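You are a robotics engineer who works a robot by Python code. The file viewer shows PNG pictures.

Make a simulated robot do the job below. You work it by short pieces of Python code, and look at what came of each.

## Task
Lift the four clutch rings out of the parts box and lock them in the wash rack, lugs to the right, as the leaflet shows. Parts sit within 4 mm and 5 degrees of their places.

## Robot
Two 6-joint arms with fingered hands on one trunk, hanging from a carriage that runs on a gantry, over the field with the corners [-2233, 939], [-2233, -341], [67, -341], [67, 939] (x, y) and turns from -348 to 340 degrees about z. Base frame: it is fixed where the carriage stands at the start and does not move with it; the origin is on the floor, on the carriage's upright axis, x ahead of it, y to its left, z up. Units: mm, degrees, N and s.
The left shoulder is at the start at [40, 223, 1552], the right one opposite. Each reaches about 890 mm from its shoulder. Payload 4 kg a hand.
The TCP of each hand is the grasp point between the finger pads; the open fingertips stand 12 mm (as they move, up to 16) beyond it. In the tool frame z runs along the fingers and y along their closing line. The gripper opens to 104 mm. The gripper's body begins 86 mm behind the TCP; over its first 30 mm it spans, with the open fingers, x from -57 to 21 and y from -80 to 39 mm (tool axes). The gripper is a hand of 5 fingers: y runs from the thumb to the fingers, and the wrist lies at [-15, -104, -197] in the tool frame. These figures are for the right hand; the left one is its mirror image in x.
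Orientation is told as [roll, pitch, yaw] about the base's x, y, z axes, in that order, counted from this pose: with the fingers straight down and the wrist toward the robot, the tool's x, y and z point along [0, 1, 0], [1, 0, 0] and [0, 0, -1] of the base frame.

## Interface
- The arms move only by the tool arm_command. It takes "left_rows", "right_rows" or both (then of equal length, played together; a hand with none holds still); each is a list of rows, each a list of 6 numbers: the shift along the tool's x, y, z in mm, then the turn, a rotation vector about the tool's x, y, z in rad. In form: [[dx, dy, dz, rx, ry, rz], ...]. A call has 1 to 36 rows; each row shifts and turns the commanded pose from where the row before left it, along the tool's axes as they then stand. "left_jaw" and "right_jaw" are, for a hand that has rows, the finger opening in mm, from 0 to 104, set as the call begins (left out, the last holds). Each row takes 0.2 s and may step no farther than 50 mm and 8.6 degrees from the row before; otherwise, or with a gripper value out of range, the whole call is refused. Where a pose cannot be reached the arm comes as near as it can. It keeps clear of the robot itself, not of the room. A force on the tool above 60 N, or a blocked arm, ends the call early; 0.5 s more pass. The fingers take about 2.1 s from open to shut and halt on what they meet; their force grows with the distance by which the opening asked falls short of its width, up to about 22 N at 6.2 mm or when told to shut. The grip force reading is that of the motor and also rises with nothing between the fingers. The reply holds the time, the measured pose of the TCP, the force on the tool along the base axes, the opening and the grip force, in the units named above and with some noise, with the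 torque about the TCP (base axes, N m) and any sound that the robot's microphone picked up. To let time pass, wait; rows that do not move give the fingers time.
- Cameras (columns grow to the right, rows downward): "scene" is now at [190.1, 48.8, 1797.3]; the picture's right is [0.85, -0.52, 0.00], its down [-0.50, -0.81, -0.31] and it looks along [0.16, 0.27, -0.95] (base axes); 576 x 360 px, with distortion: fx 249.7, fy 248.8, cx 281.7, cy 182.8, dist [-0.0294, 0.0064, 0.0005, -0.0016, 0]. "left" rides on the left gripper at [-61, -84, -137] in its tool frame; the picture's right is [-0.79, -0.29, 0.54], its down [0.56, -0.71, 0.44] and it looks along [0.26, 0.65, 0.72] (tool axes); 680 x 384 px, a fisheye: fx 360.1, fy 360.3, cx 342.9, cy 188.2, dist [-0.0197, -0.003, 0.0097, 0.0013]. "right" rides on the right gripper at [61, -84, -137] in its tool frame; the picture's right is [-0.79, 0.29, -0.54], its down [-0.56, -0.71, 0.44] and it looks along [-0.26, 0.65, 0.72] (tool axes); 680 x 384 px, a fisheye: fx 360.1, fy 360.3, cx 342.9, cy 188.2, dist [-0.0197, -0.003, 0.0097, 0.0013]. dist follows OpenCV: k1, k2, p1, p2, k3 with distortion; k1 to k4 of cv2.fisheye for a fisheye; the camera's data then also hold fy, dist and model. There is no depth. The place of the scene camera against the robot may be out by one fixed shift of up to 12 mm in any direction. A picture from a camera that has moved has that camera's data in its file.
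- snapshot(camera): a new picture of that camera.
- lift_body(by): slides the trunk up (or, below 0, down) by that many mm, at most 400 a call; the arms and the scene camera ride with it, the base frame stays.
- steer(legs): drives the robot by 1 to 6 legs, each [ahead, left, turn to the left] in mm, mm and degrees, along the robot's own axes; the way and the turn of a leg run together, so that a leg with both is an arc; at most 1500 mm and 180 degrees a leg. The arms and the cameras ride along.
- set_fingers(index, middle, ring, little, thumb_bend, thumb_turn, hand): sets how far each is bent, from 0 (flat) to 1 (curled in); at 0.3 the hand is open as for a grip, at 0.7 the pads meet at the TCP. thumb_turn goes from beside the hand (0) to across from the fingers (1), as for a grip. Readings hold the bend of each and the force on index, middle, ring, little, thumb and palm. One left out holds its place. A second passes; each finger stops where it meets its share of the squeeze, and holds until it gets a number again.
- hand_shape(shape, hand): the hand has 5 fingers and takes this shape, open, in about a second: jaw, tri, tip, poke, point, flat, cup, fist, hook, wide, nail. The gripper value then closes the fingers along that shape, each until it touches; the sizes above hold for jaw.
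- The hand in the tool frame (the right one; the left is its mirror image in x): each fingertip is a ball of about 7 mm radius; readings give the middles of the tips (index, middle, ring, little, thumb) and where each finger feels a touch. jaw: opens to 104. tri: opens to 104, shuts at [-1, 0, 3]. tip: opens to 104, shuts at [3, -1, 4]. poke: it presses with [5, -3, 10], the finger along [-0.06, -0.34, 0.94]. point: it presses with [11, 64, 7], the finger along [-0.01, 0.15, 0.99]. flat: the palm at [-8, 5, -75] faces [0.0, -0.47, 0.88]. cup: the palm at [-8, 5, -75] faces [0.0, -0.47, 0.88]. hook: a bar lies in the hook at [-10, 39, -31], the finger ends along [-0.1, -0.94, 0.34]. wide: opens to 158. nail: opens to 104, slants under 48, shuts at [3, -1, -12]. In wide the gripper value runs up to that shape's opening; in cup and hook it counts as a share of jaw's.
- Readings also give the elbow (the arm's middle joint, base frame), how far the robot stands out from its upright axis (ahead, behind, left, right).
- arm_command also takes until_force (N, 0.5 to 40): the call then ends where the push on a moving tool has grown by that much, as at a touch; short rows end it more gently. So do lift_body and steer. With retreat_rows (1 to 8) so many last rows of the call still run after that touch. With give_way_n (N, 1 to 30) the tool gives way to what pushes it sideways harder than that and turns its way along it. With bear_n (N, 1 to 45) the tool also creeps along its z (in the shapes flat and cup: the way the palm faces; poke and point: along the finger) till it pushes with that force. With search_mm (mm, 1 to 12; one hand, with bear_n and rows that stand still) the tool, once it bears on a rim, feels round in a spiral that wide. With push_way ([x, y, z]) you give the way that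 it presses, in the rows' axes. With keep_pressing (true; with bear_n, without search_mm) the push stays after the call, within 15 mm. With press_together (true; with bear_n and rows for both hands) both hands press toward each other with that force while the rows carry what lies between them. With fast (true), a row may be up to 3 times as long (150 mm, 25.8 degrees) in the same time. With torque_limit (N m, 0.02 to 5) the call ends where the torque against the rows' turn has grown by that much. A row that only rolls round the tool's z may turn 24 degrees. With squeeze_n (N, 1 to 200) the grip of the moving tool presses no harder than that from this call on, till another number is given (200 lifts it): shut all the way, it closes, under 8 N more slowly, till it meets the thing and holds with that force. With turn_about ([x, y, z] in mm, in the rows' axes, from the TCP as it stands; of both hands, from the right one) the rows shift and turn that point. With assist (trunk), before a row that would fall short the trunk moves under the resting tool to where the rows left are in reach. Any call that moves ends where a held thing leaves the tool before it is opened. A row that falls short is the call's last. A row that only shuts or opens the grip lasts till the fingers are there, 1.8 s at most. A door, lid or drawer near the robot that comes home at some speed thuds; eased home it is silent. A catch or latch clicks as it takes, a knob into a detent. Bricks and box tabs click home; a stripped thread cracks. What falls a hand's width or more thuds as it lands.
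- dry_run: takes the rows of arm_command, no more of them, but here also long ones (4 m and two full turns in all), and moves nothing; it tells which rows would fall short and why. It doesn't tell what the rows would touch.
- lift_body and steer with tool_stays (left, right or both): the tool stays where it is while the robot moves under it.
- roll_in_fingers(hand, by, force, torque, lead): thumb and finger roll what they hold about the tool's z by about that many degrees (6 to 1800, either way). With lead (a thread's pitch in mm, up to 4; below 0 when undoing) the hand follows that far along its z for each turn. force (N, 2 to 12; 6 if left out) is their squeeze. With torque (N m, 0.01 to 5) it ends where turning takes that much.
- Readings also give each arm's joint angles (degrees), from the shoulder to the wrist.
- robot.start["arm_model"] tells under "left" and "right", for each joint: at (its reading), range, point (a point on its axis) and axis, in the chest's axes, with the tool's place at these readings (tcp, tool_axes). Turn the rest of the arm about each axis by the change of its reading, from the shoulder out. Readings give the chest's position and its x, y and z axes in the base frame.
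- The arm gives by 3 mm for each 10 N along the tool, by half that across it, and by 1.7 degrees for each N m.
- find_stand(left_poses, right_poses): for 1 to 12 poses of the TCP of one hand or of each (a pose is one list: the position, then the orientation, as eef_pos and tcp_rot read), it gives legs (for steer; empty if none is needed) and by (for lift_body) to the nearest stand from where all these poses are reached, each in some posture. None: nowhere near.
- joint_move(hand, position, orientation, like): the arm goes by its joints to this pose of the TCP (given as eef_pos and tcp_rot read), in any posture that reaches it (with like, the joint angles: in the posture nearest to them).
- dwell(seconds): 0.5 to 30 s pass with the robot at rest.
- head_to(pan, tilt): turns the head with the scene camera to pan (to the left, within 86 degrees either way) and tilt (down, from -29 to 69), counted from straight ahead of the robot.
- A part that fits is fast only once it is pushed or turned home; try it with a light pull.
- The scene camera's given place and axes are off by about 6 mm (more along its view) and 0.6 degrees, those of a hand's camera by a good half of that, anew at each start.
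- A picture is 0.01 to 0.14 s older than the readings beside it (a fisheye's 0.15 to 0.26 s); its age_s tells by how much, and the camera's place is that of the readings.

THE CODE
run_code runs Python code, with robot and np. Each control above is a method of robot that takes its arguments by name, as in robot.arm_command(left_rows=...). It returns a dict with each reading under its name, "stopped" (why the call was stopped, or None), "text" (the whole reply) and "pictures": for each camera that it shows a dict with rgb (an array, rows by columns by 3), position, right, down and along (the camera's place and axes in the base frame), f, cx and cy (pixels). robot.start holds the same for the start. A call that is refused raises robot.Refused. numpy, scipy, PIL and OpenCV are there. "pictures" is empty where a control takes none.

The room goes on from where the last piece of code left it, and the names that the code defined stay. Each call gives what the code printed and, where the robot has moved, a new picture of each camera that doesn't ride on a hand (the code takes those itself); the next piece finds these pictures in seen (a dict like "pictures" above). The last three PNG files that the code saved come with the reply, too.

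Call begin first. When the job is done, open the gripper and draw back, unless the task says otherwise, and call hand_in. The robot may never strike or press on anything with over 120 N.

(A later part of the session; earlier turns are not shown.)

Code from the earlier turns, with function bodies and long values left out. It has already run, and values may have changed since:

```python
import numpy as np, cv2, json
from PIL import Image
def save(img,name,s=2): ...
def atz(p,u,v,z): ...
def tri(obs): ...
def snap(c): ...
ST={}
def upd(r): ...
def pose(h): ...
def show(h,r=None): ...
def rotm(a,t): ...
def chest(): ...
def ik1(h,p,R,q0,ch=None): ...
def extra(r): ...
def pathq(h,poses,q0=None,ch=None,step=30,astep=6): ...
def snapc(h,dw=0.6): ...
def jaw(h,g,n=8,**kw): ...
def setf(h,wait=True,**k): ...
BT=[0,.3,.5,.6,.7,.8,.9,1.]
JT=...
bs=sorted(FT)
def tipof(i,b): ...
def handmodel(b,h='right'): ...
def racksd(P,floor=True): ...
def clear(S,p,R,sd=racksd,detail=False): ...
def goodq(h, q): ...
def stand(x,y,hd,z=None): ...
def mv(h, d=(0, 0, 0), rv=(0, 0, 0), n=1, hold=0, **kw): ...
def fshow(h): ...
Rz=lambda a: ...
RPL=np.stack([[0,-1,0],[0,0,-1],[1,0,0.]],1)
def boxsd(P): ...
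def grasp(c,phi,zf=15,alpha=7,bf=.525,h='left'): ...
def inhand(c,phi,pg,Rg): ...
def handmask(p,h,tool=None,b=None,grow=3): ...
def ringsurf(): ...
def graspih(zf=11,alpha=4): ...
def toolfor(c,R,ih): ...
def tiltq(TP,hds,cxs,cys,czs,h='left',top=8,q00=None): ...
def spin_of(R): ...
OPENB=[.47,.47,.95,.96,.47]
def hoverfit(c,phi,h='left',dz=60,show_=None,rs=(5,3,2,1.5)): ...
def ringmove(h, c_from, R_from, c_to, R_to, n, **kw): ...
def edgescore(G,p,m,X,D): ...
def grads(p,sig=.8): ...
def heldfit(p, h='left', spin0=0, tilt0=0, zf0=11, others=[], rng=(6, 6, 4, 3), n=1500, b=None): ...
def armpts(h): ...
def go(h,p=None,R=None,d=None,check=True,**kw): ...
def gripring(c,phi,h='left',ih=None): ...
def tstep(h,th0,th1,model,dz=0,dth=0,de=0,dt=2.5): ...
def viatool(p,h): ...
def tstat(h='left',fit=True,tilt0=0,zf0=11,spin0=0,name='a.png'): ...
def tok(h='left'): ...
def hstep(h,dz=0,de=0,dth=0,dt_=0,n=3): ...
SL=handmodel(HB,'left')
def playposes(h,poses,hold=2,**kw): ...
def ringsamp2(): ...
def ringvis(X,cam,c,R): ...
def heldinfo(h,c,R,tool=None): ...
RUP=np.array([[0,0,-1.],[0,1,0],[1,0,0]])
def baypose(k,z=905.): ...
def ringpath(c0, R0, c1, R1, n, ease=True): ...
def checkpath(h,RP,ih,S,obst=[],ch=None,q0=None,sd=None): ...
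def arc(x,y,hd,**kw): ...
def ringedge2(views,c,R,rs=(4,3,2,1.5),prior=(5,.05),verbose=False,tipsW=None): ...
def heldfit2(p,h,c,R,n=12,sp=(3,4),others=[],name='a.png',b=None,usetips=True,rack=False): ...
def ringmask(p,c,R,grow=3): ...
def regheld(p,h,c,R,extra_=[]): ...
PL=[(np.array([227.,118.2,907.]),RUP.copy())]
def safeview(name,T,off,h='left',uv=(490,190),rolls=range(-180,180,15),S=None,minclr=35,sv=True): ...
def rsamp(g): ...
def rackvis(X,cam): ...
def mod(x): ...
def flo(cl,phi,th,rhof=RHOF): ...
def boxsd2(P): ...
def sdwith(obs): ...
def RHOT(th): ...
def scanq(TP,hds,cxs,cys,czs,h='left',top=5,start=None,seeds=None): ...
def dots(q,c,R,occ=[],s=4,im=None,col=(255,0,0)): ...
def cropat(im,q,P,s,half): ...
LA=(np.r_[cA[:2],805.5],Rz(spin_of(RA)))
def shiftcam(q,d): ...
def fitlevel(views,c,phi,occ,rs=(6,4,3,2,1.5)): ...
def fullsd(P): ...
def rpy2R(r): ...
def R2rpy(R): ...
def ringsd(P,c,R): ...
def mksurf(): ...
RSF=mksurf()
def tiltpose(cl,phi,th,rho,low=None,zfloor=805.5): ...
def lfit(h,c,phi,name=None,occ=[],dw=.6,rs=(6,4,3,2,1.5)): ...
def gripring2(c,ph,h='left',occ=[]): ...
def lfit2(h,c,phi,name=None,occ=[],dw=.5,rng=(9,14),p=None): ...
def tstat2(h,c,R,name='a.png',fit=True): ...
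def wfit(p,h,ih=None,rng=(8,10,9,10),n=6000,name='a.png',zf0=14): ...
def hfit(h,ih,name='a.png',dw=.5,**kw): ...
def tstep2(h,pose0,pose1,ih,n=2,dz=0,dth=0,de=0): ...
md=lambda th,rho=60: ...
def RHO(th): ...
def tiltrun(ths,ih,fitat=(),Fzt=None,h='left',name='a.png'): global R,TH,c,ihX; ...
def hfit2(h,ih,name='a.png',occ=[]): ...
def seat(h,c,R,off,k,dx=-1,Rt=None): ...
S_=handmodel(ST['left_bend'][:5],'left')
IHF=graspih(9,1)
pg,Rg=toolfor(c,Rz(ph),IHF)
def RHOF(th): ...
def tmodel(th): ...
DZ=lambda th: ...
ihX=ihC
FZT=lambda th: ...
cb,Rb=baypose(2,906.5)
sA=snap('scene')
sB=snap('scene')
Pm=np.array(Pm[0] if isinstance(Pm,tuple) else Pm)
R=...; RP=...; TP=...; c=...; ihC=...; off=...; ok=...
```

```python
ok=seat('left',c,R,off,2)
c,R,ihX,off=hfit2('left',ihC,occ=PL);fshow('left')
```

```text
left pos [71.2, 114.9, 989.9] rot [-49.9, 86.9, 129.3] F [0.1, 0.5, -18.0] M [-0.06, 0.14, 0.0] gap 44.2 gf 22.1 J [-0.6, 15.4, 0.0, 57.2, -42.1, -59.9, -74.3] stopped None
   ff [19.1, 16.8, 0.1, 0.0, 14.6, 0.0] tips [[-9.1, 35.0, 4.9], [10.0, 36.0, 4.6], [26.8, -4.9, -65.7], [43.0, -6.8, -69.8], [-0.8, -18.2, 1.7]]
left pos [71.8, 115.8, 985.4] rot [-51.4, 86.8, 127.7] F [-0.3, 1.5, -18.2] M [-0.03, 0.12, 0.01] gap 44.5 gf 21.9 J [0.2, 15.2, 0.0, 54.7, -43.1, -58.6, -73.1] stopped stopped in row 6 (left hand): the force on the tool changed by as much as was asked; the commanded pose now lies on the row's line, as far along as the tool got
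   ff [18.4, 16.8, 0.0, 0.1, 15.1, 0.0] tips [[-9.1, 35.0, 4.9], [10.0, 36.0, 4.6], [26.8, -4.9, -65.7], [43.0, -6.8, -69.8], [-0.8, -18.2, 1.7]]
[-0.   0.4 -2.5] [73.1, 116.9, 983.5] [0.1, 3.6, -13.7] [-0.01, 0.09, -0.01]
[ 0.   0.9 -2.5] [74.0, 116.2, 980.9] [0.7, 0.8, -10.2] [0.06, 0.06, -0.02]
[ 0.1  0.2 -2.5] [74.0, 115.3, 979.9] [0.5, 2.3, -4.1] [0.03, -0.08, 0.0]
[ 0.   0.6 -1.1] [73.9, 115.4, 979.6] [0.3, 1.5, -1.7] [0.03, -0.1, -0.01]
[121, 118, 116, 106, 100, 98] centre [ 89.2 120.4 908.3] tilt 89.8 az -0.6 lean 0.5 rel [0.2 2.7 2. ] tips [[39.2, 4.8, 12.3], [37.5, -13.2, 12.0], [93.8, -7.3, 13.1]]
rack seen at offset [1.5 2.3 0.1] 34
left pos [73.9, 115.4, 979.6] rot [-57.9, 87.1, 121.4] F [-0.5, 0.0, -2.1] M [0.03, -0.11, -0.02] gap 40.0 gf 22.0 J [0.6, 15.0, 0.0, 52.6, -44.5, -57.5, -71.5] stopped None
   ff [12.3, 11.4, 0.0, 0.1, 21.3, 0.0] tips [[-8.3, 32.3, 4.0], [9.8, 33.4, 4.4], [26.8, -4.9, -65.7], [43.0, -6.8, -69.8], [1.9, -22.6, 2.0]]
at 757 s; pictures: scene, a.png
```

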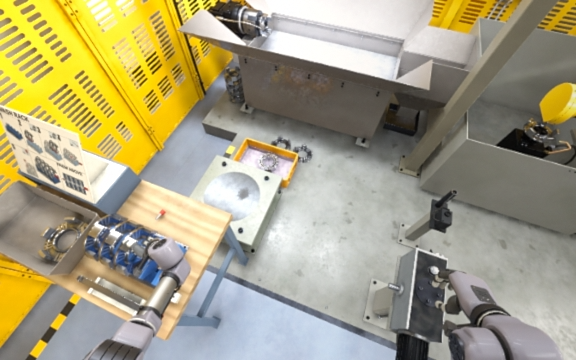

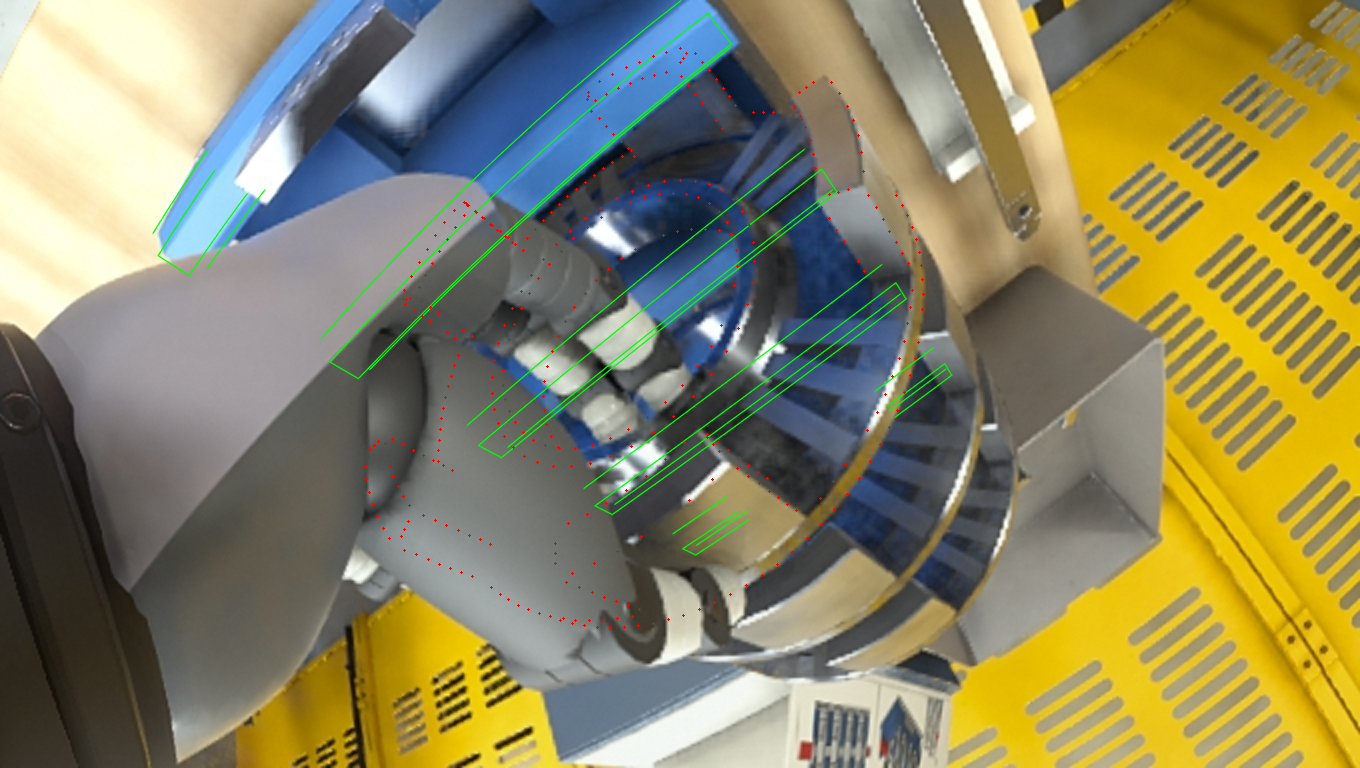

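```python
PL.append((c-off,R))
jaw('left',56,n=6);print(ST['left_finger forces'])
S_=handmodel(ST['left_bend'][:5],'left');P_,R_=pose('left');way=[(-22,0,0),(-52,0,20),(-72,0,60)];pv=np.zeros(3);cl=[]
for w_ in way: cl+=[round(clear(S_,P_+pv+(np.array(w_)-pv)*t,R_,fullsd),1) for t in(.33,.66,1)];pv=np.array(w_,float)
print(cl)
if min(cl[1:])>1:
    pv=np.zeros(3)
    for w_ in way:
        r=mv('left',np.array(w_)-pv,n=5,hold=1,until_force=4);pv=np.array(w_,float);print(r['stopped'],ST['left_finger forces'])
        if r['stopped']: break
    p=snapc('left',.7);m=handmask(p,'left',b=OPENB)
    c,R,sc=ringedge2([(p,m)],*PL[2],rs=(5,4,3,2,1.5),verbose=True);heldinfo('left',c,R);off=regheld(p,'left',c,R,PL[:2]);PL[2]=(c-off,R)
    Image.fromarray(dots(p,c,R,s=2)).save('a.png')
```

```text
[0.1, 0.8, 0.1, 0.0, 0.0, 0.0]
[np.float64(-0.4), np.float64(3.7), np.float64(9.8), np.float64(16.0), np.float64(17.2), np.float64(18.5), np.float64(23.8), np.float64(29.4), np.float64(36.8)]
None [0.0, 0.0, 0.1, 0.0, 0.1, 0.0]
None [0.1, 0.0, 0.0, 0.0, 0.1, 0.0]
None [0.0, 0.1, 0.1, 0.0, 0.1, 0.0]
n 232 inl 149 med 0.34
centre [ 88.  118.7 908.9] tilt 91.4 az -0.6 lean 0.1 rel [0.3 0.6 2.2] tips [[94.5, 9.3, 82.5], [94.7, -9.7, 81.6], [165.4, -2.7, 79.1]]
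rack seen at offset [ 2.3  0.6 -0.7] 38
at 767 s; pictures: scene, a.png
```

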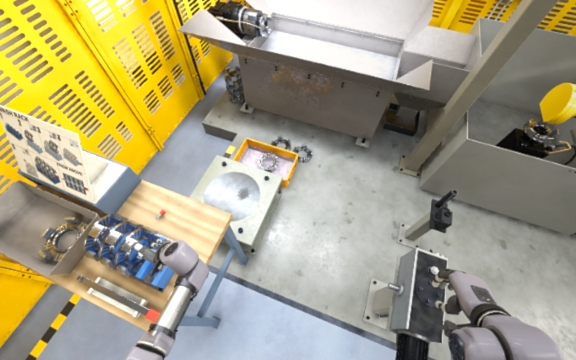

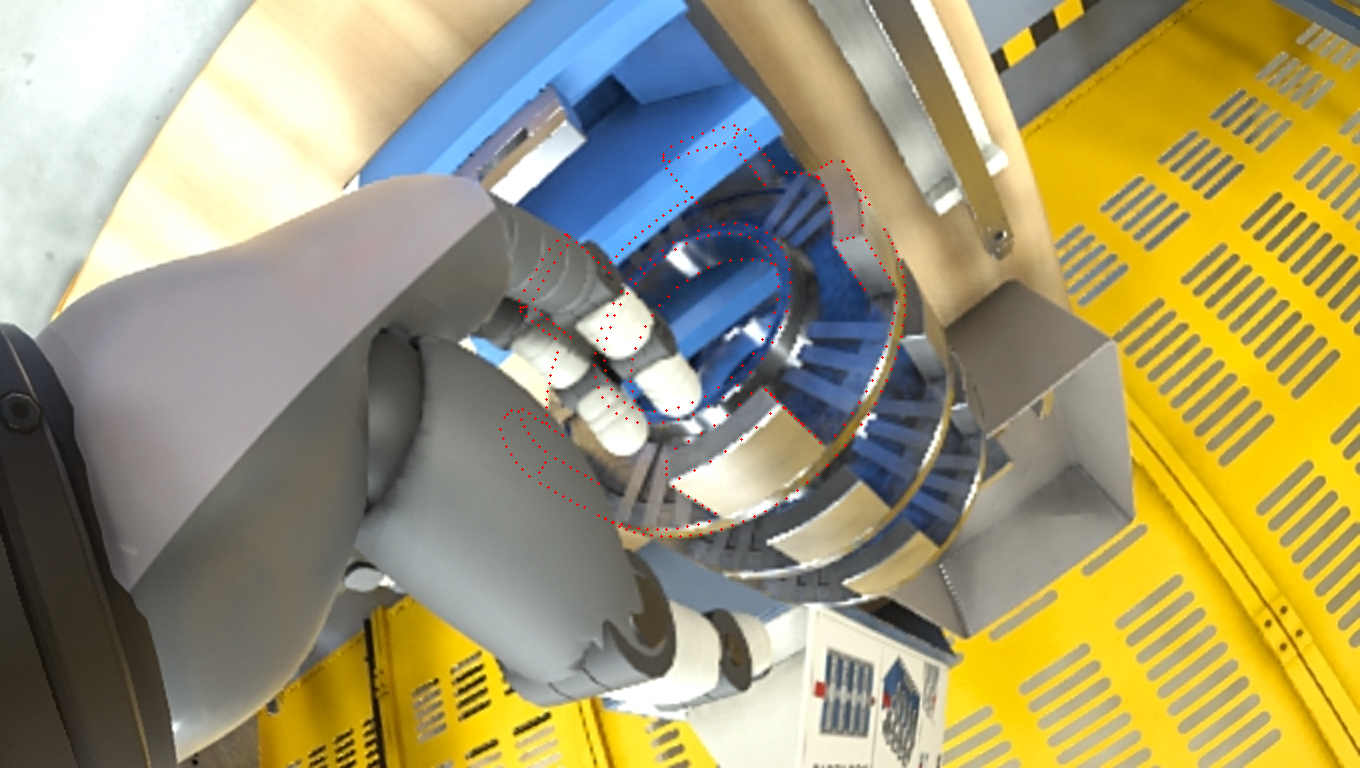

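```python
print(BT,JT[1])
cb3,Rb=baypose(3,906.8);cb3[0]-=1.5
def handat(b,al,zf,bt=.5,lat=0):
    # fingertips touching the top of the bore at depth zf, wrist raised by al
    Rt=rotm([0,1,0],np.radians(al))@RPL;f=(tipof(0,b)+tipof(1,b))/2*[-1,1,1]
    return cb3+[-zf,lat,36.5]-Rt@f,Rt
for b in(.5,.44,.38,.32):
    row=[]
    for al in(2,8,14,20):
        pt,Rt=handat(b,al,12);S=handmodel([b,b,1,1,.45],'left');k=clear(S,pt,Rt,racksd,True);r_=clear(S,pt,Rt,lambda P:ringsd(P,cb3,Rb),True)
        row.append('al%d plate %.0f/%.0f ringf %.0f hub %.1f th %.0f TCPz %.0f'%(al,k['index'],k['middle'],r_['ring'],r_['middle'],r_['thumb'],pt[2]))
    print(b,tipof(1,b).round(1),' | '.join(row))
```

```text
[0, 0.3, 0.5, 0.6, 0.7, 0.8, 0.9, 1.0] {'M': (-10, 33, -78), 'P': [(73, -54), (66, -42), (55, -34), (46, -32), (36, -30), (32, -30), (28, -31), (26, -31)], 'D': [(95, -34), (68, -12), (49, -6), (36, -6), (22, -5), (7, -14), (-1, -28), (-3, -40)]}
0.5 [-9.8 32.8  4. ] al2 plate 2/-8 ringf 10 hub -0.6 th 12 TCPz 976 | al8 plate 6/-4 ringf 6 hub -0.6 th 12 TCPz 976 | al14 plate 10/0 ringf 1 hub -0.6 th 11 TCPz 976 | al20 plate 13/4 ringf -3 hub -0.6 th 12 TCPz 976
0.44 [-10.   40.3   4.4] al2 plate 10/-4 ringf 8 hub -0.8 th 20 TCPz 984 | al8 plate 14/0 ringf 4 hub -0.7 th 19 TCPz 984 | al14 plate 17/4 ringf -1 hub -0.7 th 19 TCPz 984 | al20 plate 20/8 ringf -4 hub -0.7 th 20 TCPz 983
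0.38 [-10.2  48.    4.4] al2 plate 18/0 ringf 6 hub -0.7 th 28 TCPz 991 | al8 plate 21/4 ringf 2 hub -0.6 th 27 TCPz 991 | al14 plate 24/8 ringf -2 hub -0.6 th 26 TCPz 991 | al20 plate 27/12 ringf -4 hub -0.5 th 27 TCPz 990
0.32 [-10.1  56.1   4. ] al2 plate 25/4 ringf 4 hub -0.2 th 35 TCPz 999 | al8 plate 28/8 ringf -0 hub -0.2 th 34 TCPz 999 | al14 plate 30/12 ringf -3 hub -0.1 th 34 TCPz 998 | al20 plate 32/15 ringf -4 hub -0.1 th 35 TCPz 997
at 767 s; pictures: none, as the robot has not moved
```

```python
for b in(.45,.5,.55,.6,.65,.7,.75,.8,.9): print(b,tipof(4,b).round(1),tipof(1,b).round(1))
print(bs)
OBS=[LA];print(LA[0],spin_of(LA[1]))
def graspih2(zf,al,bf):
    pg,Rg=grasp(np.zeros(3),0,zf,al,bf);return inhand(np.zeros(3),0,pg,Rg)
phA=spin_of(LA[1])-72
def RHOA(th): return float(np.interp(th,[0,10,20,30,45,60,90],[89.5,84,68,45,10,-20,-30]))
IHQ=graspih2(9,3,.39);SQ=handmodel([.39,.39,1,1,.66],'left');TP=[toolfor(LA[0]+[0,0,110],Rz(phA),IHQ)]
for th in[0,10,20,30,45,60,75,88]:
    a,b=flo(LA[0],phA,th,RHOA);pt,Rt=toolfor(a,b,IHQ);TP.append((pt,Rt));X=RSF@b.T+a
    print(th,a.round(),pt.round(),'ring',boxsd(X[X[:,2]>825]).min().round(),clear(SQ,pt,Rt,sdwith(PL),True))
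TP.append(toolfor(np.array([500,185,1035.]),RUP,IHQ))
o=scanq(TP,[-60,-75,-90,-105],[-180,-120,-60,0],[240,320,400,480],[1430,1500],top=6)
```

```text
0.45 [  0.  -40.    2.6] [-10.   39.    4.3]
0.5 [  0.  -33.5   2.7] [-9.8 32.8  4. ]
0.55 [  0.  -27.1   2.8] [-10.2  26.2   3.9]
0.6 [  0.  -20.8   2.8] [-10.7  19.7   3.8]
0.65 [  0.  -14.4   2.9] [-10.2  13.3   3.6]
0.7 [ 0. -8.  3.] [-9.7  7.   3.5]
0.75 [ 0. -8.  3.] [-9.8 -1.1 -6.1]
0.8 [ 0. -8.  3.] [ -9.9  -9.1 -15.6]
0.9 [ 0. -8.  3.] [ -9.7 -13.7 -38.8]
[0, 0.1, 0.2, 0.3, 0.4, 0.5, 0.6, 0.7, 0.8, 0.9, 1.0]
[443.61 190.79 805.5 ] 76.03691323701783
0 [444. 191. 806.] [527. 197. 816.] ring 16.0 {'index': 3.5, 'middle': 2.5, 'ring': 40.3, 'little': 49.5, 'thumb': 0.4, 'palm': 78.7, 'wrist': 49.1}
10 [448. 191. 821.] [528. 197. 846.] ring 17.0 {'index': 25.2, 'middle': 24.3, 'ring': 65.7, 'little': 76.4, 'thumb': 32.6, 'palm': 81.4, 'wrist': 85.6}
20 [460. 192. 836.] [534. 197. 875.] ring 17.0 {'index': 45.9, 'middle': 45.1, 'ring': 89.0, 'little': 82.7, 'thumb': 63.6, 'palm': 88.4, 'wrist': 121.4}
30 [476. 193. 850.] [543. 198. 901.] ring 18.0 {'index': 65.1, 'middle': 64.4, 'ring': 99.2, 'little': 86.2, 'thumb': 92.4, 'palm': 97.9, 'wrist': 150.5}
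45 [497. 195. 869.] [548. 198. 935.] ring 20.0 {'index': 89.7, 'middle': 89.1, 'ring': 104.4, 'little': 95.1, 'thumb': 109.7, 'palm': 109.8, 'wrist': 169.9}
60 [508. 195. 883.] [541. 198. 960.] ring 21.0 {'index': 99.4, 'middle': 103.2, 'ring': 109.1, 'little': 101.6, 'thumb': 120.8, 'palm': 114.0, 'wrist': 175.1}
75 [492. 194. 892.] [503. 195. 975.] ring 21.0 {'index': 102.6, 'middle': 102.2, 'ring': 105.4, 'little': 100.7, 'thumb': 131.9, 'palm': 107.3, 'wrist': 143.5}
88 [476. 193. 895.] [468. 193. 979.] ring 21.0 {'index': 68.6, 'middle': 67.9, 'ring': 69.9, 'little': 76.0, 'thumb': 104.1, 'palm': 71.3, 'wrist': 77.3}
12.9 -75 0 240 1500 [38, 30, 41, 36, 29, 25, 26, 28, 13, 14] [ -27.   57.    0.   85.   99.  -77. -121.] [-42.   2.   0. 130. -48. -79. -98.]
11.7 -75 -60 320 1430 [23, 20, 29, 37, 42, 33, 27, 25, 23, 12] [  -9.   59.    0.   78.   98.  -92. -116.] [ -21.   15.    0.  132.  -36. -100. -108.]
11.6 -90 0 320 1500 [24, 31, 36, 24, 16, 12, 17, 26, 20, 14] [ -42.   66.    0.   81.  120.  -61. -127.] [-42.  12.   0. 130. -41. -94. -83.]
7.3 -75 0 320 1500 [27, 20, 33, 37, 38, 35, 32, 22, 7, 8] [ -11.   47.    0.   80.   87.  -88. -115.] [ -26.   -5.    0.  123.  -52.  -82. -107.]
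6.8 -90 0 400 1500 [42, 7, 44, 41, 35, 32, 34, 29, 20, 17] [ -24.   58.    0.   76.  106.  -73. -117.] [-25.  10.   0. 122. -42. -98. -92.]
6.0 -90 0 480 1430 [36, 29, 37, 42, 42, 33, 19, 15, 20, 6] [ -15.   62.    0.   81.  106.  -79. -106.] [  -6.   10.    0.  121.  -43. -109. -106.]
at 767 s; pictures: none, as the robot has not moved
```

```python
mv('left',(0,0,125),n=5)
r=setf('left',index=.36,middle=.36,ring=1,little=1,thumb_bend=.7);print(ST['left_bend'],ST['left_fingertips'])
for tb in(.8,.9,1.):
    setf('left',thumb_bend=tb);print(ST['left_bend'],ST['left_fingertips'][4],ST['left_finger forces'])
setf('left',thumb_bend=.6);print(ST['left_bend'],ST['left_fingertips'][4],ST['left_shape'])
o=scanq(TP,[-78,-82,-86],[-30,0,25],[260,290,320],[1480,1510],top=4)
```

```text
[0.36, 0.36, 1.0, 1.0, 0.7, 1.0] [[-9.0, 50.4, 4.7], [9.7, 51.8, 3.7], [26.3, -10.2, -61.8], [41.9, -10.9, -67.3], [-4.1, -9.1, 3.0]]
[0.36, 0.36, 1.0, 1.0, 0.81, 1.0] [-6.4, 10.0, -4.9] [0.1, 0.0, 0.1, 0.0, 0.0, 0.0]
[0.36, 0.36, 1.0, 1.0, 0.89, 1.0] [-9.2, 25.8, -17.8] [0.1, 0.1, 0.0, 0.0, 0.0, 0.0]
[0.35, 0.36, 1.0, 1.0, 0.95, 1.0] [-12.2, 33.8, -30.2] [0.0, 0.0, 0.1, 0.1, 0.0, 0.0]
[0.36, 0.36, 1.0, 1.0, 0.5, 1.0] [-1.7, -20.9, 2.6] fingers
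17.1 -86 0 320 1510 [35, 23, 44, 34, 27, 23, 26, 31, 17, 18] [ -31.   59.    0.   80.  108.  -69. -122.] [-37.   7.   0. 126. -44. -90. -89.]
16.6 -78 -30 320 1480 [30, 18, 35, 42, 40, 35, 32, 33, 18, 17] [ -15.   55.    0.   77.   96.  -85. -118.] [ -27.    8.    0.  127.  -42.  -91. -102.]
15.3 -86 0 290 1510 [29, 27, 39, 28, 20, 16, 20, 26, 18, 15] [ -37.   62.    0.   81.  112.  -65. -126.] [-43.   9.   0. 129. -44. -88. -85.]
15.1 -82 0 290 1510 [37, 26, 45, 35, 28, 24, 26, 30, 15, 17] [ -29.   58.    0.   81.  104.  -72. -122.] [-39.   5.   0. 127. -46. -85. -92.]
at 776 s; pictures: scene
```

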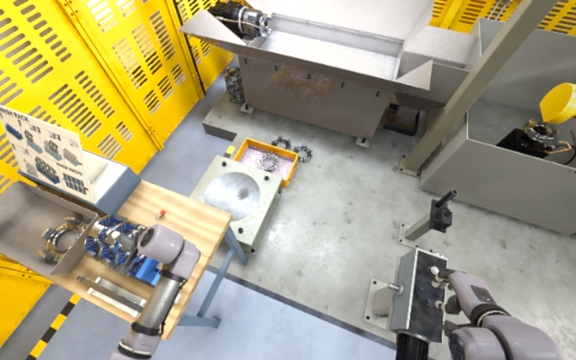

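```python
upd(robot.hand_shape(shape='tri',hand='left'));jaw('left',57,n=6);show('left')
arc(-10,320,-83);show('left')
IHQ=graspih2(9,2,.39);ph_,Rh_=toolfor(LA[0]+[0,0,130],Rz(phA),IHQ);dzc=ST['chest position'][2]-1490
pm,Rm=toolfor(*flo(LA[0],phA,45,RHOA),IHQ);pm=np.r_[pm[:2],1090]
qs,w,j=pathq('left',[(pm,Rm),(ph_+[0,0,dzc],Rh_)]);print(w,j,min(goodq('left',q) for q in qs))
go('left',pm,Rm,quiet=True);go('left',ph_+[0,0,dzc],Rh_,quiet=True);stand(-10,320,-83,1490)
pg,Rg=toolfor(LA[0],Rz(phA),IHF);go('left',pg+[0,0,60],Rg,quiet=True)
c,ph=lfit2('left',LA[0],phA,'a.png',rng=(6,6))
```

```text
left pos [0.9, 116.8, 1160.7] rot [-48.6, 86.8, 130.7] F [-1.1, 0.9, -0.6] M [0.0, -0.03, -0.01] gap 56.8 gf 0.0 J [-10.1, 12.6, 0.0, 102.5, -38.5, -89.5, -96.1] stopped None
[] None [-15.5, 315.6, -83.5] 783.5
left pos [541.9, 52.1, 1160.9] rot [-48.5, 86.9, 131.1] F [1.1, 0.5, 0.6] M [-0.01, -0.02, 0.0] gap 56.8 gf 0.1 J [-10.1, 12.6, 0.0, 102.5, -38.5, -89.5, -96.1] stopped None
25.375035098317113 34.02820939086642 1.4210854715202004e-14
bad path 18.959277213341085 20.13293424346056 [-61.  79.   0. 120.  37. -51. -44.] 50.72243426731911 15.800105870249167
Traceback (most recent call last):
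  File "code162", line 6, in <module>
    go('left',pm,Rm,quiet=True);go('left',ph_+[0,0,dzc],Rh_,quiet=True);stand(-10,320,-83,1490)
    ~~^^^^^^^^^^^^^^^^^^^^^^^^^
  File "code83", line 12, in go
    print('bad path',w,j,qs[-1].round(),np.abs(qs[:,5]).min(),qs[:,1].min());raise Short()
                                                                             ^^^^^^^^^^^^^
Short
at 783 s; pictures: scene
```

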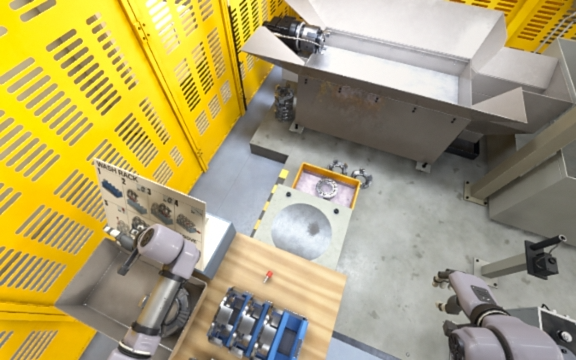

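```python
ph_,Rh_=toolfor(LA[0]+[0,0,110],Rz(phA),IHQ);best=None
for zz in(1000,1030,1060):
    for yy in(120,160,195):
        for xx in(550,590):
            pm_=np.array([xx,yy,zz],float);qs,w,j=pathq('left',[(pm_,Rm),(ph_+[0,0,dzc],Rh_)]);g=min(goodq('left',q) for q in qs)
            if w<1 and j<25 and (best is None or g>best[0]): best=(g,pm_)
print(best)
go('left',best[1],Rm,quiet=True);go('left',ph_+[0,0,dzc],Rh_,quiet=True);stand(-10,320,-83,1490)
pg,Rg=toolfor(LA[0],Rz(phA),IHF);go('left',pg+[0,0,60],Rg,quiet=True)
c,ph=lfit2('left',LA[0],phA,'a.png',rng=(6,6))
```

```text
(np.float64(24.632808869295943), array([ 590.,  195., 1000.]))
[] None
[] None
[-7.7, 320.0, -83.2] [-9.2, 320.7, 1488.4]
left pos [532.2, 201.1, 926.1] rot [-0.4, -1.7, -176.2] F [0.8, -0.3, 0.9] M [0.0, -0.02, -0.05] gap 57.0 gf 0.0 J [-30.0, 62.0, 0.0, 82.2, 107.0, -71.0, -119.5] stopped None
right pos [-292.1, -114.5, 1091.6] rot [0.0, 0.1, -83.5] F [-0.5, 0.3, -0.3] M [0.01, -0.02, -0.03] gap 28.5 gf 0.1 J [-12.7, 22.2, 0.0, 131.1, 14.4, -79.5, 14.6] stopped None
ring [443.6 189.5 803.6] spin 4.1 axis [ 0.   -0.01  1.  ] [165, 160, 159, 159, 159]
at 793 s; pictures: scene, a.png
```

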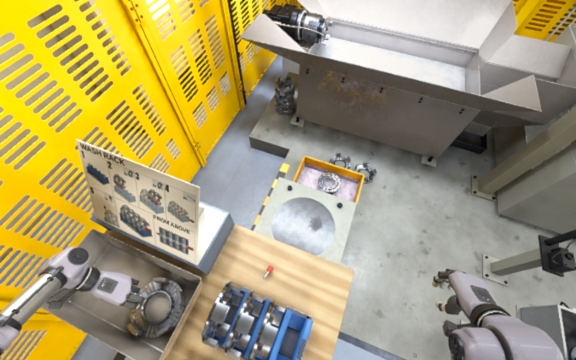

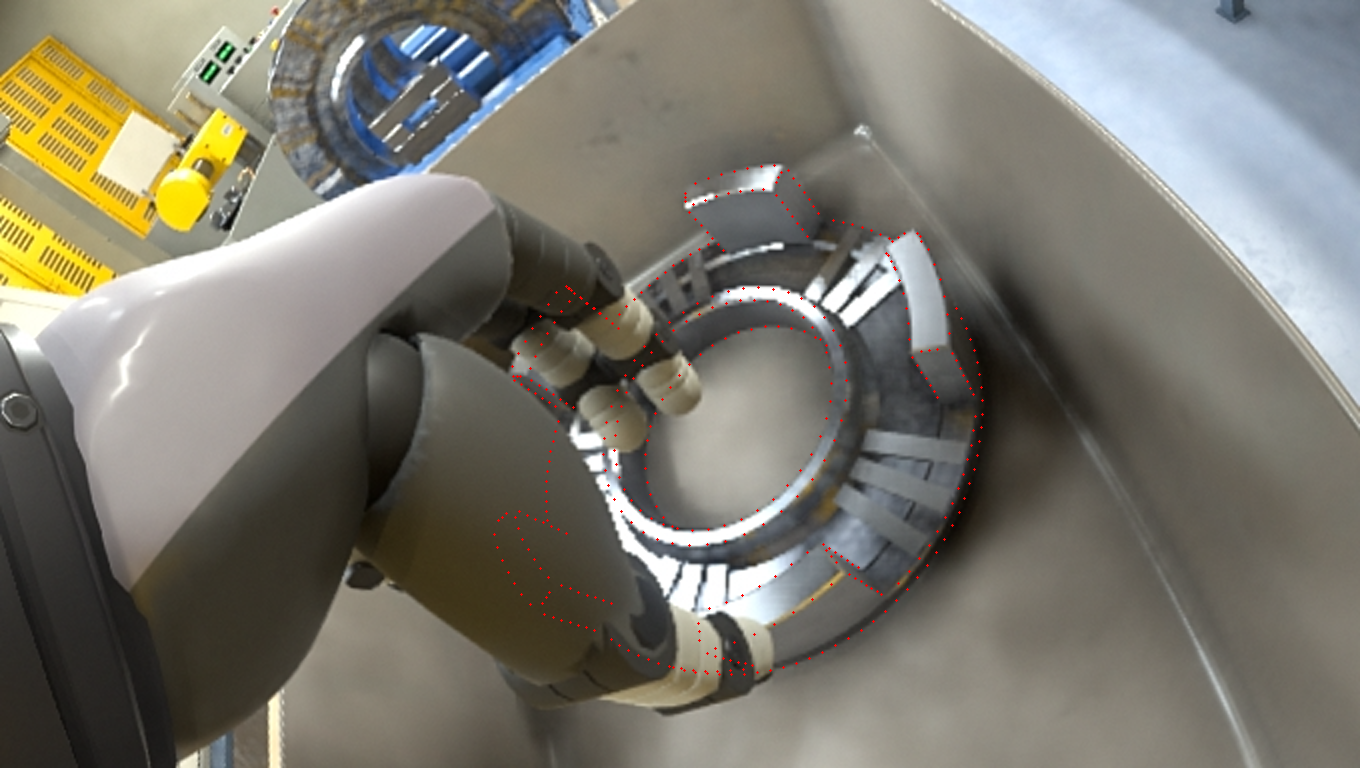

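```python
_handmask=handmask;HBND=[.55,.55,.95,.96,.51]
def handmask(p,h,tool=None,b=None,grow=3): return _handmask(p,h,tool,b if b is not None else HBND,grow)
setf('left',index=.35,middle=.35,ring=1,little=1,thumb_bend=.63);print(ST['left_bend'],ST['left_fingertips'])
c=np.r_[c[:2],804.6];pg,Rg=toolfor(c,Rz(ph),IHQ)
go('left',pg+[0,0,50],Rg,quiet=True);r=go('left',pg+[0,0,6],Rg,step=5,until_force=4,quiet=True);print(r['stopped'])
OB0=OPENB;OPENB=[.35,.35,1,1,.63]
c2,ph2=lfit2('left',c,ph,'a.png',rng=(3,3));c=np.r_[c2[:2],804.6];ph=ph2;pg,Rg=toolfor(c,Rz(ph),IHQ)
go('left',pg+[0,0,4],Rg,step=2,quiet=True)
r=mv('left',(0,0,-9),n=9,until_force=2.5);print(r['stopped']);print(ST['left_touch'])
if r['stopped']: mv('left',(0,0,1.5),n=1,hold=1)
setf('left',index=.7,middle=.7,thumb_bend=1.);upd(robot.dwell(seconds=1));fshow('left');print(ST['left_bend'],ST['left_touch'])
```

```text
[0.35, 0.35, 1.0, 1.0, 0.64, 1.0] [[-9.4, 53.3, 3.8], [9.9, 53.2, 3.2], [26.6, -9.9, -62.8], [41.8, -10.7, -67.0], [-2.5, -17.3, 2.3]]
None
ring [445.1 191.5 803.6] spin 4.1 axis [ 0. -0.  1.] [126, 124, 123, 119, 114]
stopped in row 4 (left hand): the force on the tool changed by as much as was asked; the commanded pose now lies on the row's line, as far along as the tool got
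[None, [11.1, 29.5, 3.5], None, None, None]
left pos [530.9, 199.5, 817.9] rot [-0.1, -2.0, -176.0] F [2.9, -0.7, 0.5] M [-0.04, 0.05, -0.03] gap 40.5 gf 17.2 J [-4.3, 40.8, 0.0, 47.8, 83.5, -81.9, -136.5] stopped None
   ff [10.8, 4.6, 0.0, 0.1, 19.0, 0.0] tips [[-11.1, 49.3, 3.1], [9.8, 49.3, 6.4], [26.6, -9.9, -62.8], [41.8, -10.7, -67.0], [-4.5, -5.7, -0.3]]
[0.37, 0.37, 1.0, 1.0, 0.63, 0.99] [[-11.8, 45.0, -3.5], [11.7, 44.1, 5.4], None, None, [-4.5, -0.7, -0.1]]
at 804 s; pictures: scene, a.png
```

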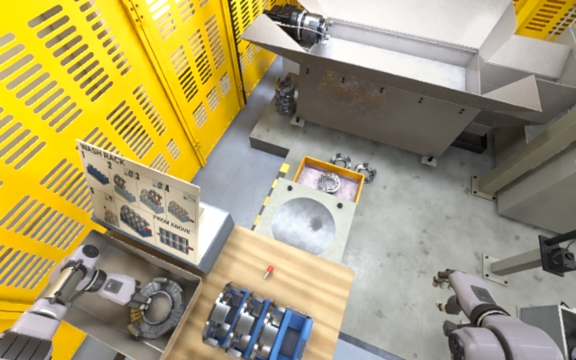

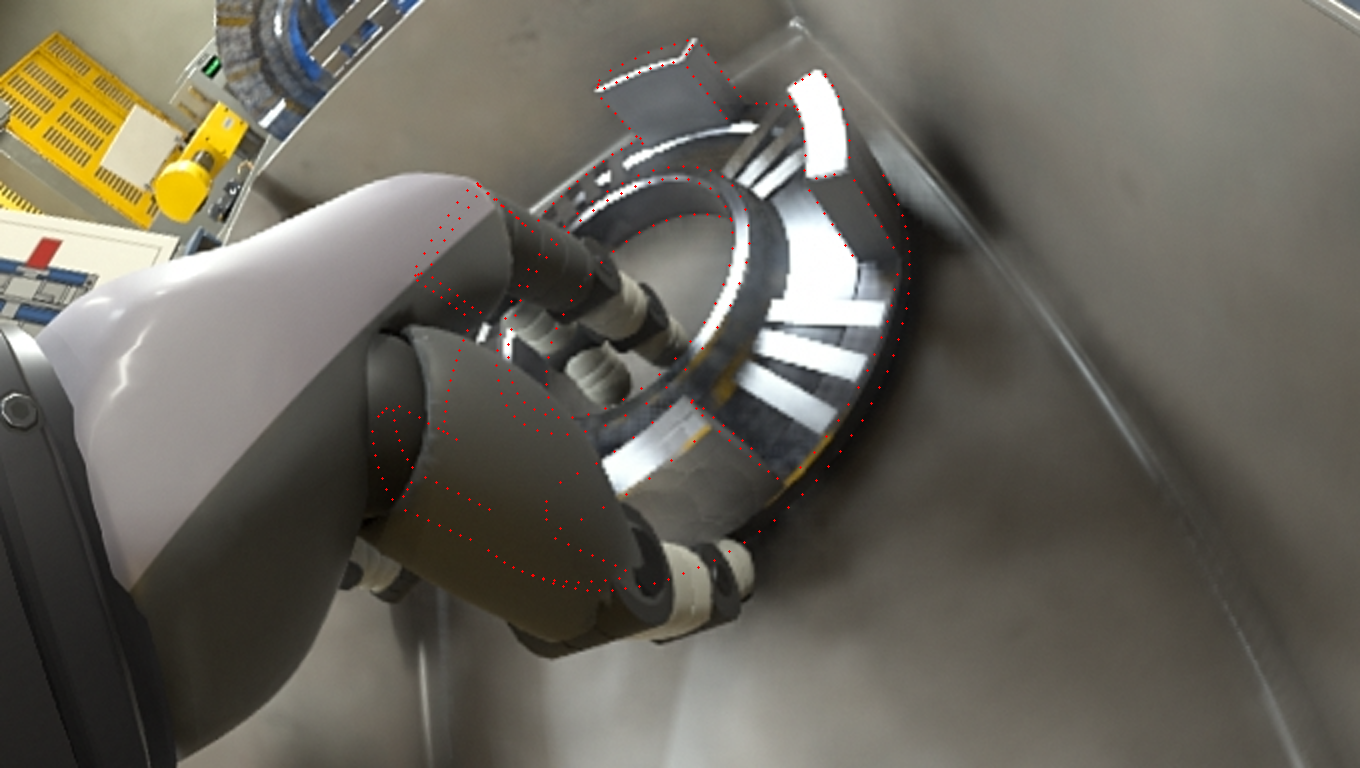

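```python
setf('left',index=.7,middle=.7,thumb_bend=1.);fshow('left');print(ST['left_bend'],ST['left_touch'])
setf('left',middle=.75);fshow('left');print(ST['left_bend'],ST['left_touch'])
HBND=[.38,.38,1,1,.7]
PHI=ph;EAX=Rz(PHI)[:,0];TAX=np.array([EAX[1],-EAX[0],0]);LM=(c.copy(),Rz(PHI))
c,R,ihD=hfit('left',IHQ,zf0=9,rng=(4,4,5,4),n=3000)
```

```text
left pos [529.7, 199.3, 818.7] rot [-0.2, -1.8, -176.1] F [-1.6, 0.8, 2.4] M [-0.01, -0.19, -0.05] gap 41.5 gf 11.1 J [-5.2, 41.0, 0.0, 49.5, 83.7, -81.6, -135.4] stopped None
   ff [5.8, 5.7, 0.0, 0.0, 10.2, 0.0] tips [[-10.7, 47.8, 3.9], [10.4, 47.2, 5.4], [26.6, -9.9, -62.8], [41.8, -10.7, -67.0], [-4.5, -7.9, 4.0]]
[0.38, 0.38, 1.0, 1.0, 0.77, 0.99] [[-12.3, 43.8, 0.0], [11.8, 43.6, 6.2], None, None, [-4.4, -3.2, 5.4]]
left pos [527.8, 199.5, 819.0] rot [-0.2, -1.9, -176.0] F [-2.7, 0.4, 2.6] M [0.05, -0.14, -0.02] gap 42.3 gf 8.7 J [-5.1, 40.9, 0.0, 49.2, 83.8, -81.8, -135.6] stopped None
   ff [4.5, 6.1, 0.1, 0.1, 7.6, 0.0] tips [[-10.0, 46.5, 5.4], [10.4, 46.2, 6.0], [26.6, -9.9, -62.8], [41.8, -10.7, -67.0], [-5.3, -9.8, 5.4]]
[0.39, 0.39, 1.0, 1.0, 0.34, 0.99] [[-10.7, 42.4, 0.1], [11.7, 42.1, 5.4], None, None, [-4.7, -5.1, 5.8]]
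[114, 114, 111, 109, 109, 108] centre [443.4 190.8 804. ] tilt 1.0 az -169.1 lean -173.5 rel [-0.3  3.1  0.4] tips [[38.0, 12.5, 11.9], [38.2, -7.9, 11.1], [94.3, 7.4, 10.9]]
   far z 805.5 rho 91.2 lat 1.0
at 807 s; pictures: scene, a.png
```

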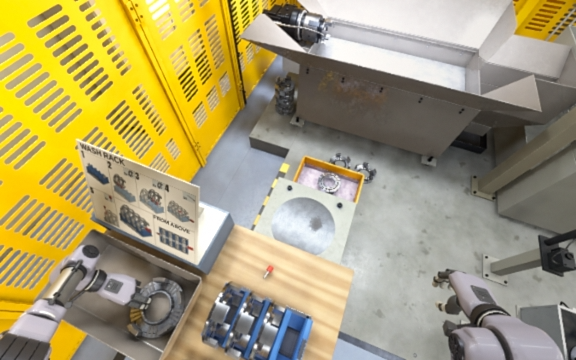

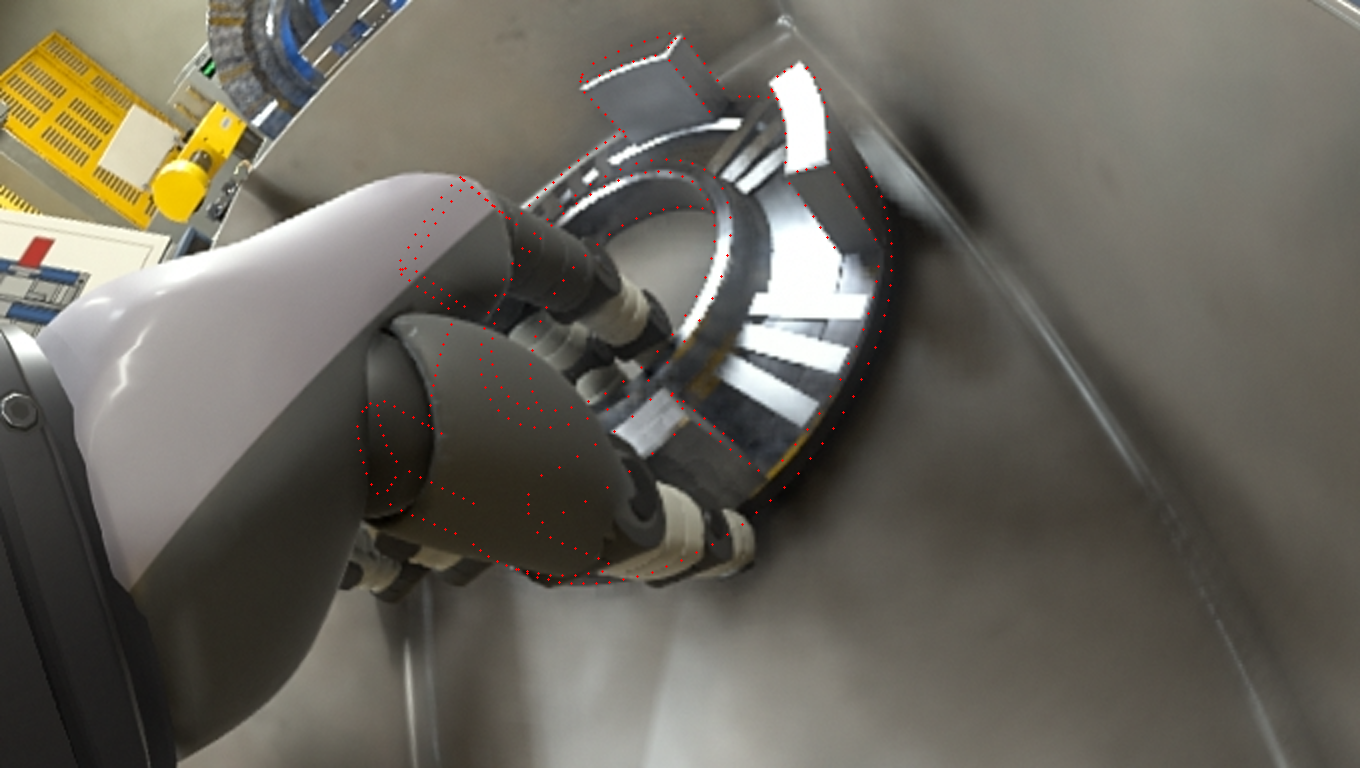

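```python
setf('left',index=.35,middle=.35,thumb_bend=.55);fshow('left')
r=mv('left',(0,0,62),n=8,until_force=4);print(r['stopped'])
upd(robot.hand_shape(shape='tri',hand='left'));jaw('left',57,n=7);OPENB=OB0;HBND=[.55,.55,.95,.96,.51];fshow('left')
IHF=graspih(9,2);c=np.r_[c[:2],804.6];pg,Rg=toolfor(c,Rz(ph),IHF);go('left',pg+[0,0,60],Rg,quiet=True)
c,ph=lfit2('left',c,ph,'a.png',rng=(6,6))
c=np.r_[c[:2],804.6];pg,Rg=toolfor(c,Rz(ph),IHF)
r=go('left',pg+[0,0,8],Rg,step=5,until_force=4,quiet=True);print(r['stopped'])
c2,ph2=lfit2('left',c,ph,rng=(3,3));c=np.r_[(c2[:2]+c[:2])/2,804.6];ph=ph2;pg,Rg=toolfor(c,Rz(ph),IHF)
go('left',pg+[0,0,4],Rg,step=2,quiet=True)
r=mv('left',(0,0,-9),n=9,until_force=2.5);print(r['stopped'],ST['left_finger forces'],ST['left_touch'])
if r['stopped']: mv('left',(0,0,1.2),n=1,hold=1)
jaw('left',0,n=8);fshow('left')
PHI=ph;EAX=Rz(PHI)[:,0];TAX=np.array([EAX[1],-EAX[0],0]);LM=(c.copy(),Rz(PHI))
c,R,ihD=hfit('left',IHF,zf0=8,rng=(4,4,5,4),n=3000)
```

```text
left pos [529.5, 197.4, 819.3] rot [-0.2, -2.1, -176.0] F [0.7, 0.1, 0.5] M [-0.01, 0.01, 0.0] gap 51.4 gf 0.0 J [-4.7, 40.9, 0.0, 48.6, 83.8, -81.9, -135.9] stopped None
   ff [0.0, 0.0, 0.1, 0.0, 0.1, 0.0] tips [[-9.9, 51.5, 4.4], [9.8, 52.8, 4.8], [26.6, -9.9, -62.8], [41.8, -10.7, -67.0], [-4.0, -15.1, 4.2]]
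None
left pos [528.4, 199.0, 880.0] rot [-0.2, -2.1, -176.0] F [0.6, -0.1, -0.2] M [0.02, -0.02, 0.01] gap 56.2 gf 0.1 J [-20.0, 51.4, 0.0, 71.5, 96.1, -77.5, -123.6] stopped None
   ff [0.0, 0.1, 0.0, 0.0, 0.1, 0.1] tips [[-8.9, 35.8, 4.6], [9.8, 35.3, 4.2], [26.1, -6.9, -55.2], [42.0, -9.8, -61.9], [0.0, -35.9, 2.6]]
ring [443.4 191.7 804.1] spin 4.5 axis [ 0. -0.  1.] [170, 169, 167, 165, 161]
None
ring [444.8 191.6 804.7] spin 4.6 axis [ 0.01 -0.    1.  ] [116, 116, 113, 107, 101]
stopped in row 6 (left hand): the force on the tool changed by as much as was asked; the commanded pose now lies on the row's line, as far along as the tool got [0.0, 0.0, 0.0, 0.1, 2.6, 0.1] [None, None, None, None, [-4.4, -39.7, 12.0]]
left pos [509.7, 197.8, 817.5] rot [0.4, -2.2, -175.0] F [-1.6, 0.6, 0.1] M [0.01, 0.0, 0.05] gap 36.9 gf 22.1 J [-10.1, 40.9, 0.0, 56.7, 86.0, -78.7, -131.2] stopped None
   ff [11.8, 10.3, 0.0, 0.1, 21.3, 0.1] tips [[-8.0, 27.2, 3.5], [10.2, 26.7, 4.4], [26.0, -4.6, -64.7], [43.0, -8.3, -69.8], [0.1, -27.5, 2.9]]
[110, 109, 106, 106, 106, 106] centre [443.9 192.6 804.5] tilt 0.7 az 45.0 lean 40.7 rel [ 0.9  1.2 -0.8] tips [[38.7, 7.9, 10.0], [39.4, -10.3, 9.4], [93.4, 0.5, 8.1]]
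   far z 803.6 rho 89.6 lat -1.5
at 827 s; pictures: scene, a.png
```

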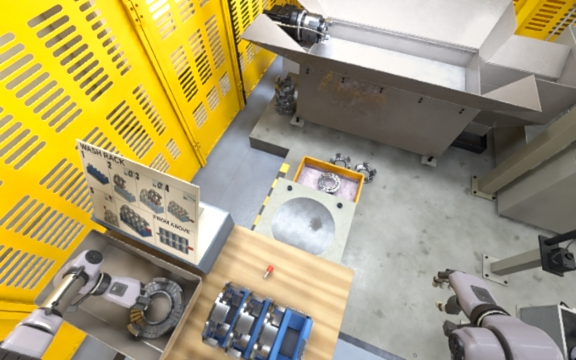

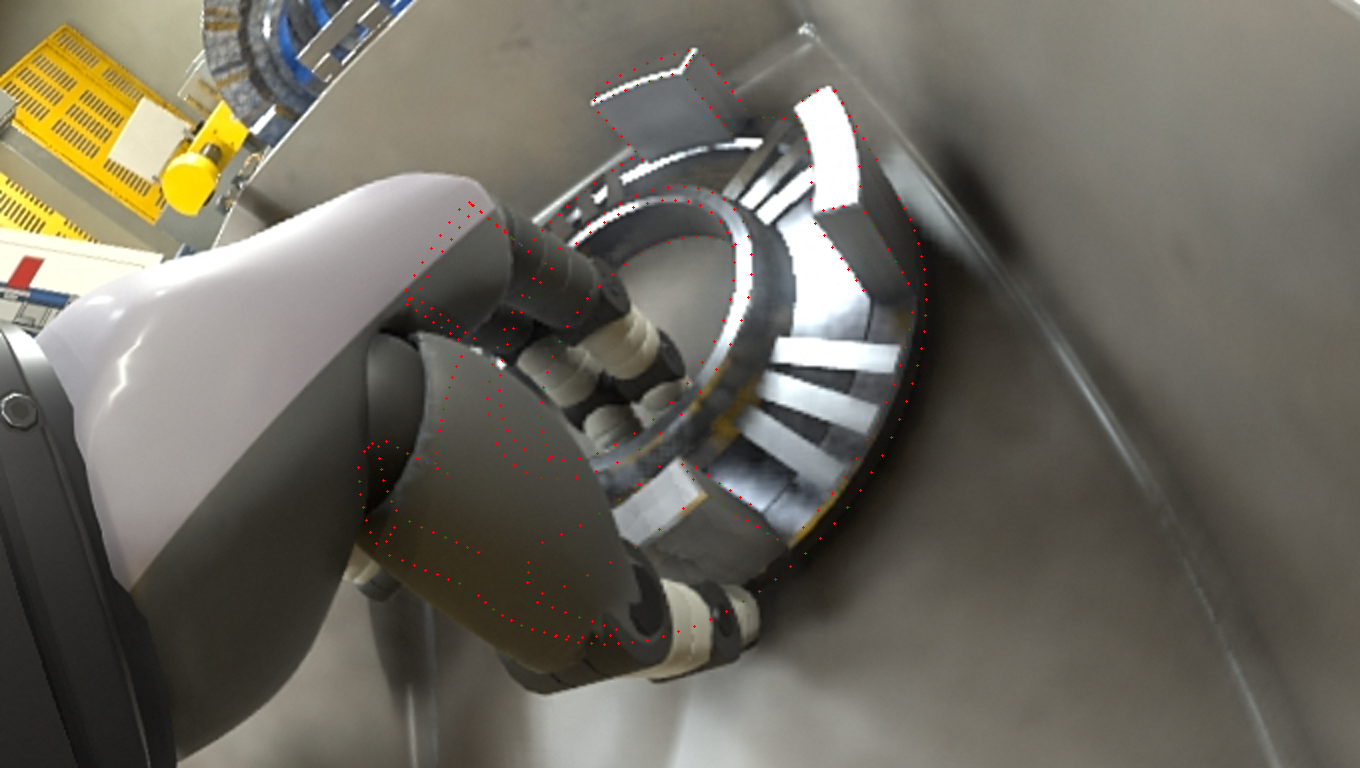

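```python
LM=(np.r_[c[:2],804.6],Rz(PHI))
def RHOA(th): return float(np.interp(th,[0,10,20,30,45,60,75,90],[89.5,87,74,52,14,-25,-45,-50]))
def tmodel(th): return tiltpose(LM[0],PHI,th,RHOA(th),None,zfloor=LM[0][2])
ihD=(ihD[0],IHF[1]);TH=0;ihX=ihD
ch=chest();q=np.array(ST['left_joint angles']);out=[]
for tp in [toolfor(*tmodel(t),ihD) for t in(10,20,30,45,60,75,86)]+[toolfor(np.array([520,185,1030.]),RUP,ihD)]: q,e=ik1('left',*tp,q,ch);out.append(round(goodq('left',q)) if e<1 else -e)
print(out)
ok=tiltrun([1,2,3,4.5,6,8,10,13,16,19,22,25,28,31,34,37,40,43,46],ihD,fitat=(8,19,31,46),Fzt=FZT)
```

```text
[42, 34, 29, 27, 30, 34, 24, 20]
1 (0.1 0.0 0.1)  Fz -6.1 Fe 0.1 Ft 1.7 Mt -0.01 Me -0.03 Mz 0.08 ff [11.1, 9.9, 19.9] J [-12.0, 41.0, 0.0, 59.0, 85.0, -78.0, -129.0] None
2 (-0.1 0.0 0.1)  Fz -11.9 Fe 0.9 Ft 0.6 Mt -0.03 Me 0.05 Mz 0.14 ff [11.6, 8.9, 19.8] J [-13.0, 42.0, 0.0, 61.0, 85.0, -76.0, -128.0] None
3 (-0.2 0.0 0.1)  Fz -11.7 Fe 0.5 Ft 0.0 Mt 0.01 Me -0.0 Mz 0.06 ff [11.6, 9.5, 19.3] J [-15.0, 42.0, 0.0, 64.0, 85.0, -75.0, -126.0] None
4.5 (0.1 0.0 0.2)  Fz -12.8 Fe -1.2 Ft -0.2 Mt 0.13 Me 0.02 Mz 0.03 ff [12.9, 10.7, 18.8] J [-17.0, 43.0, 0.0, 69.0, 84.0, -73.0, -123.0] None
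6 (0.9 0.0 0.2)  Fz -11.8 Fe -2.1 Ft 0.4 Mt 0.01 Me -0.0 Mz 0.06 ff [12.3, 10.9, 18.3] J [-20.0, 44.0, 0.0, 74.0, 83.0, -71.0, -120.0] None
8 (0.1 0.0 0.2)  Fz -12.8 Fe -0.7 Ft -0.3 Mt 0.01 Me 0.04 Mz 0.01 ff [11.7, 11.0, 18.5] J [-22.0, 45.0, 0.0, 78.0, 81.0, -69.0, -116.0] None
[122, 120, 120, 119, 118, 118] centre [445.3 193.2 814.5] tilt 8.5 az 18.4 lean 14.6 rel [ 2.   2.7 -1.5] tips [[38.8, 9.0, 11.9], [38.1, -8.8, 11.7], [94.2, 1.8, 10.7]]
   far z 801.7 rho 87.1 lat -1.8
10 (-0.2 0.0 0.1)  Fz -12.0 Fe -1.9 Ft -0.1 Mt 0.02 Me 0.03 Mz 0.02 ff [12.1, 11.1, 18.1] J [-25.0, 46.0, 0.0, 82.0, 79.0, -67.0, -112.0] None
13 (0.2 0.0 0.1)  Fz -11.8 Fe -2.3 Ft -0.2 Mt 0.05 Me 0.02 Mz 0.0 ff [11.9, 11.8, 17.7] J [-28.0, 47.0, 0.0, 86.0, 76.0, -65.0, -108.0] None
16 (0.4 0.0 0.1)  Fz -12.6 Fe -1.8 Ft -0.8 Mt 0.05 Me 0.01 Mz -0.02 ff [12.4, 11.9, 17.1] J [-30.0, 48.0, 0.0, 91.0, 72.0, -63.0, -103.0] None
19 (0.4 0.0 0.1)  Fz -12.8 Fe -2.9 Ft 0.1 Mt -0.01 Me 0.05 Mz 0.01 ff [12.6, 11.9, 17.1] J [-32.0, 48.0, 0.0, 95.0, 67.0, -62.0, -98.0] None
[122, 119, 115, 115, 114, 113] centre [452.8 192.1 830.7] tilt 18.1 az 8.8 lean 4.7 rel [ 1.3  4.3 -1. ] tips [[38.3, 10.4, 15.3], [39.3, -7.7, 14.6], [93.1, 2.7, 16.4]]
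   far z 803.0 rho 76.3 lat 0.2
shallow or twisted
at 838 s; pictures: scene, a.png
```

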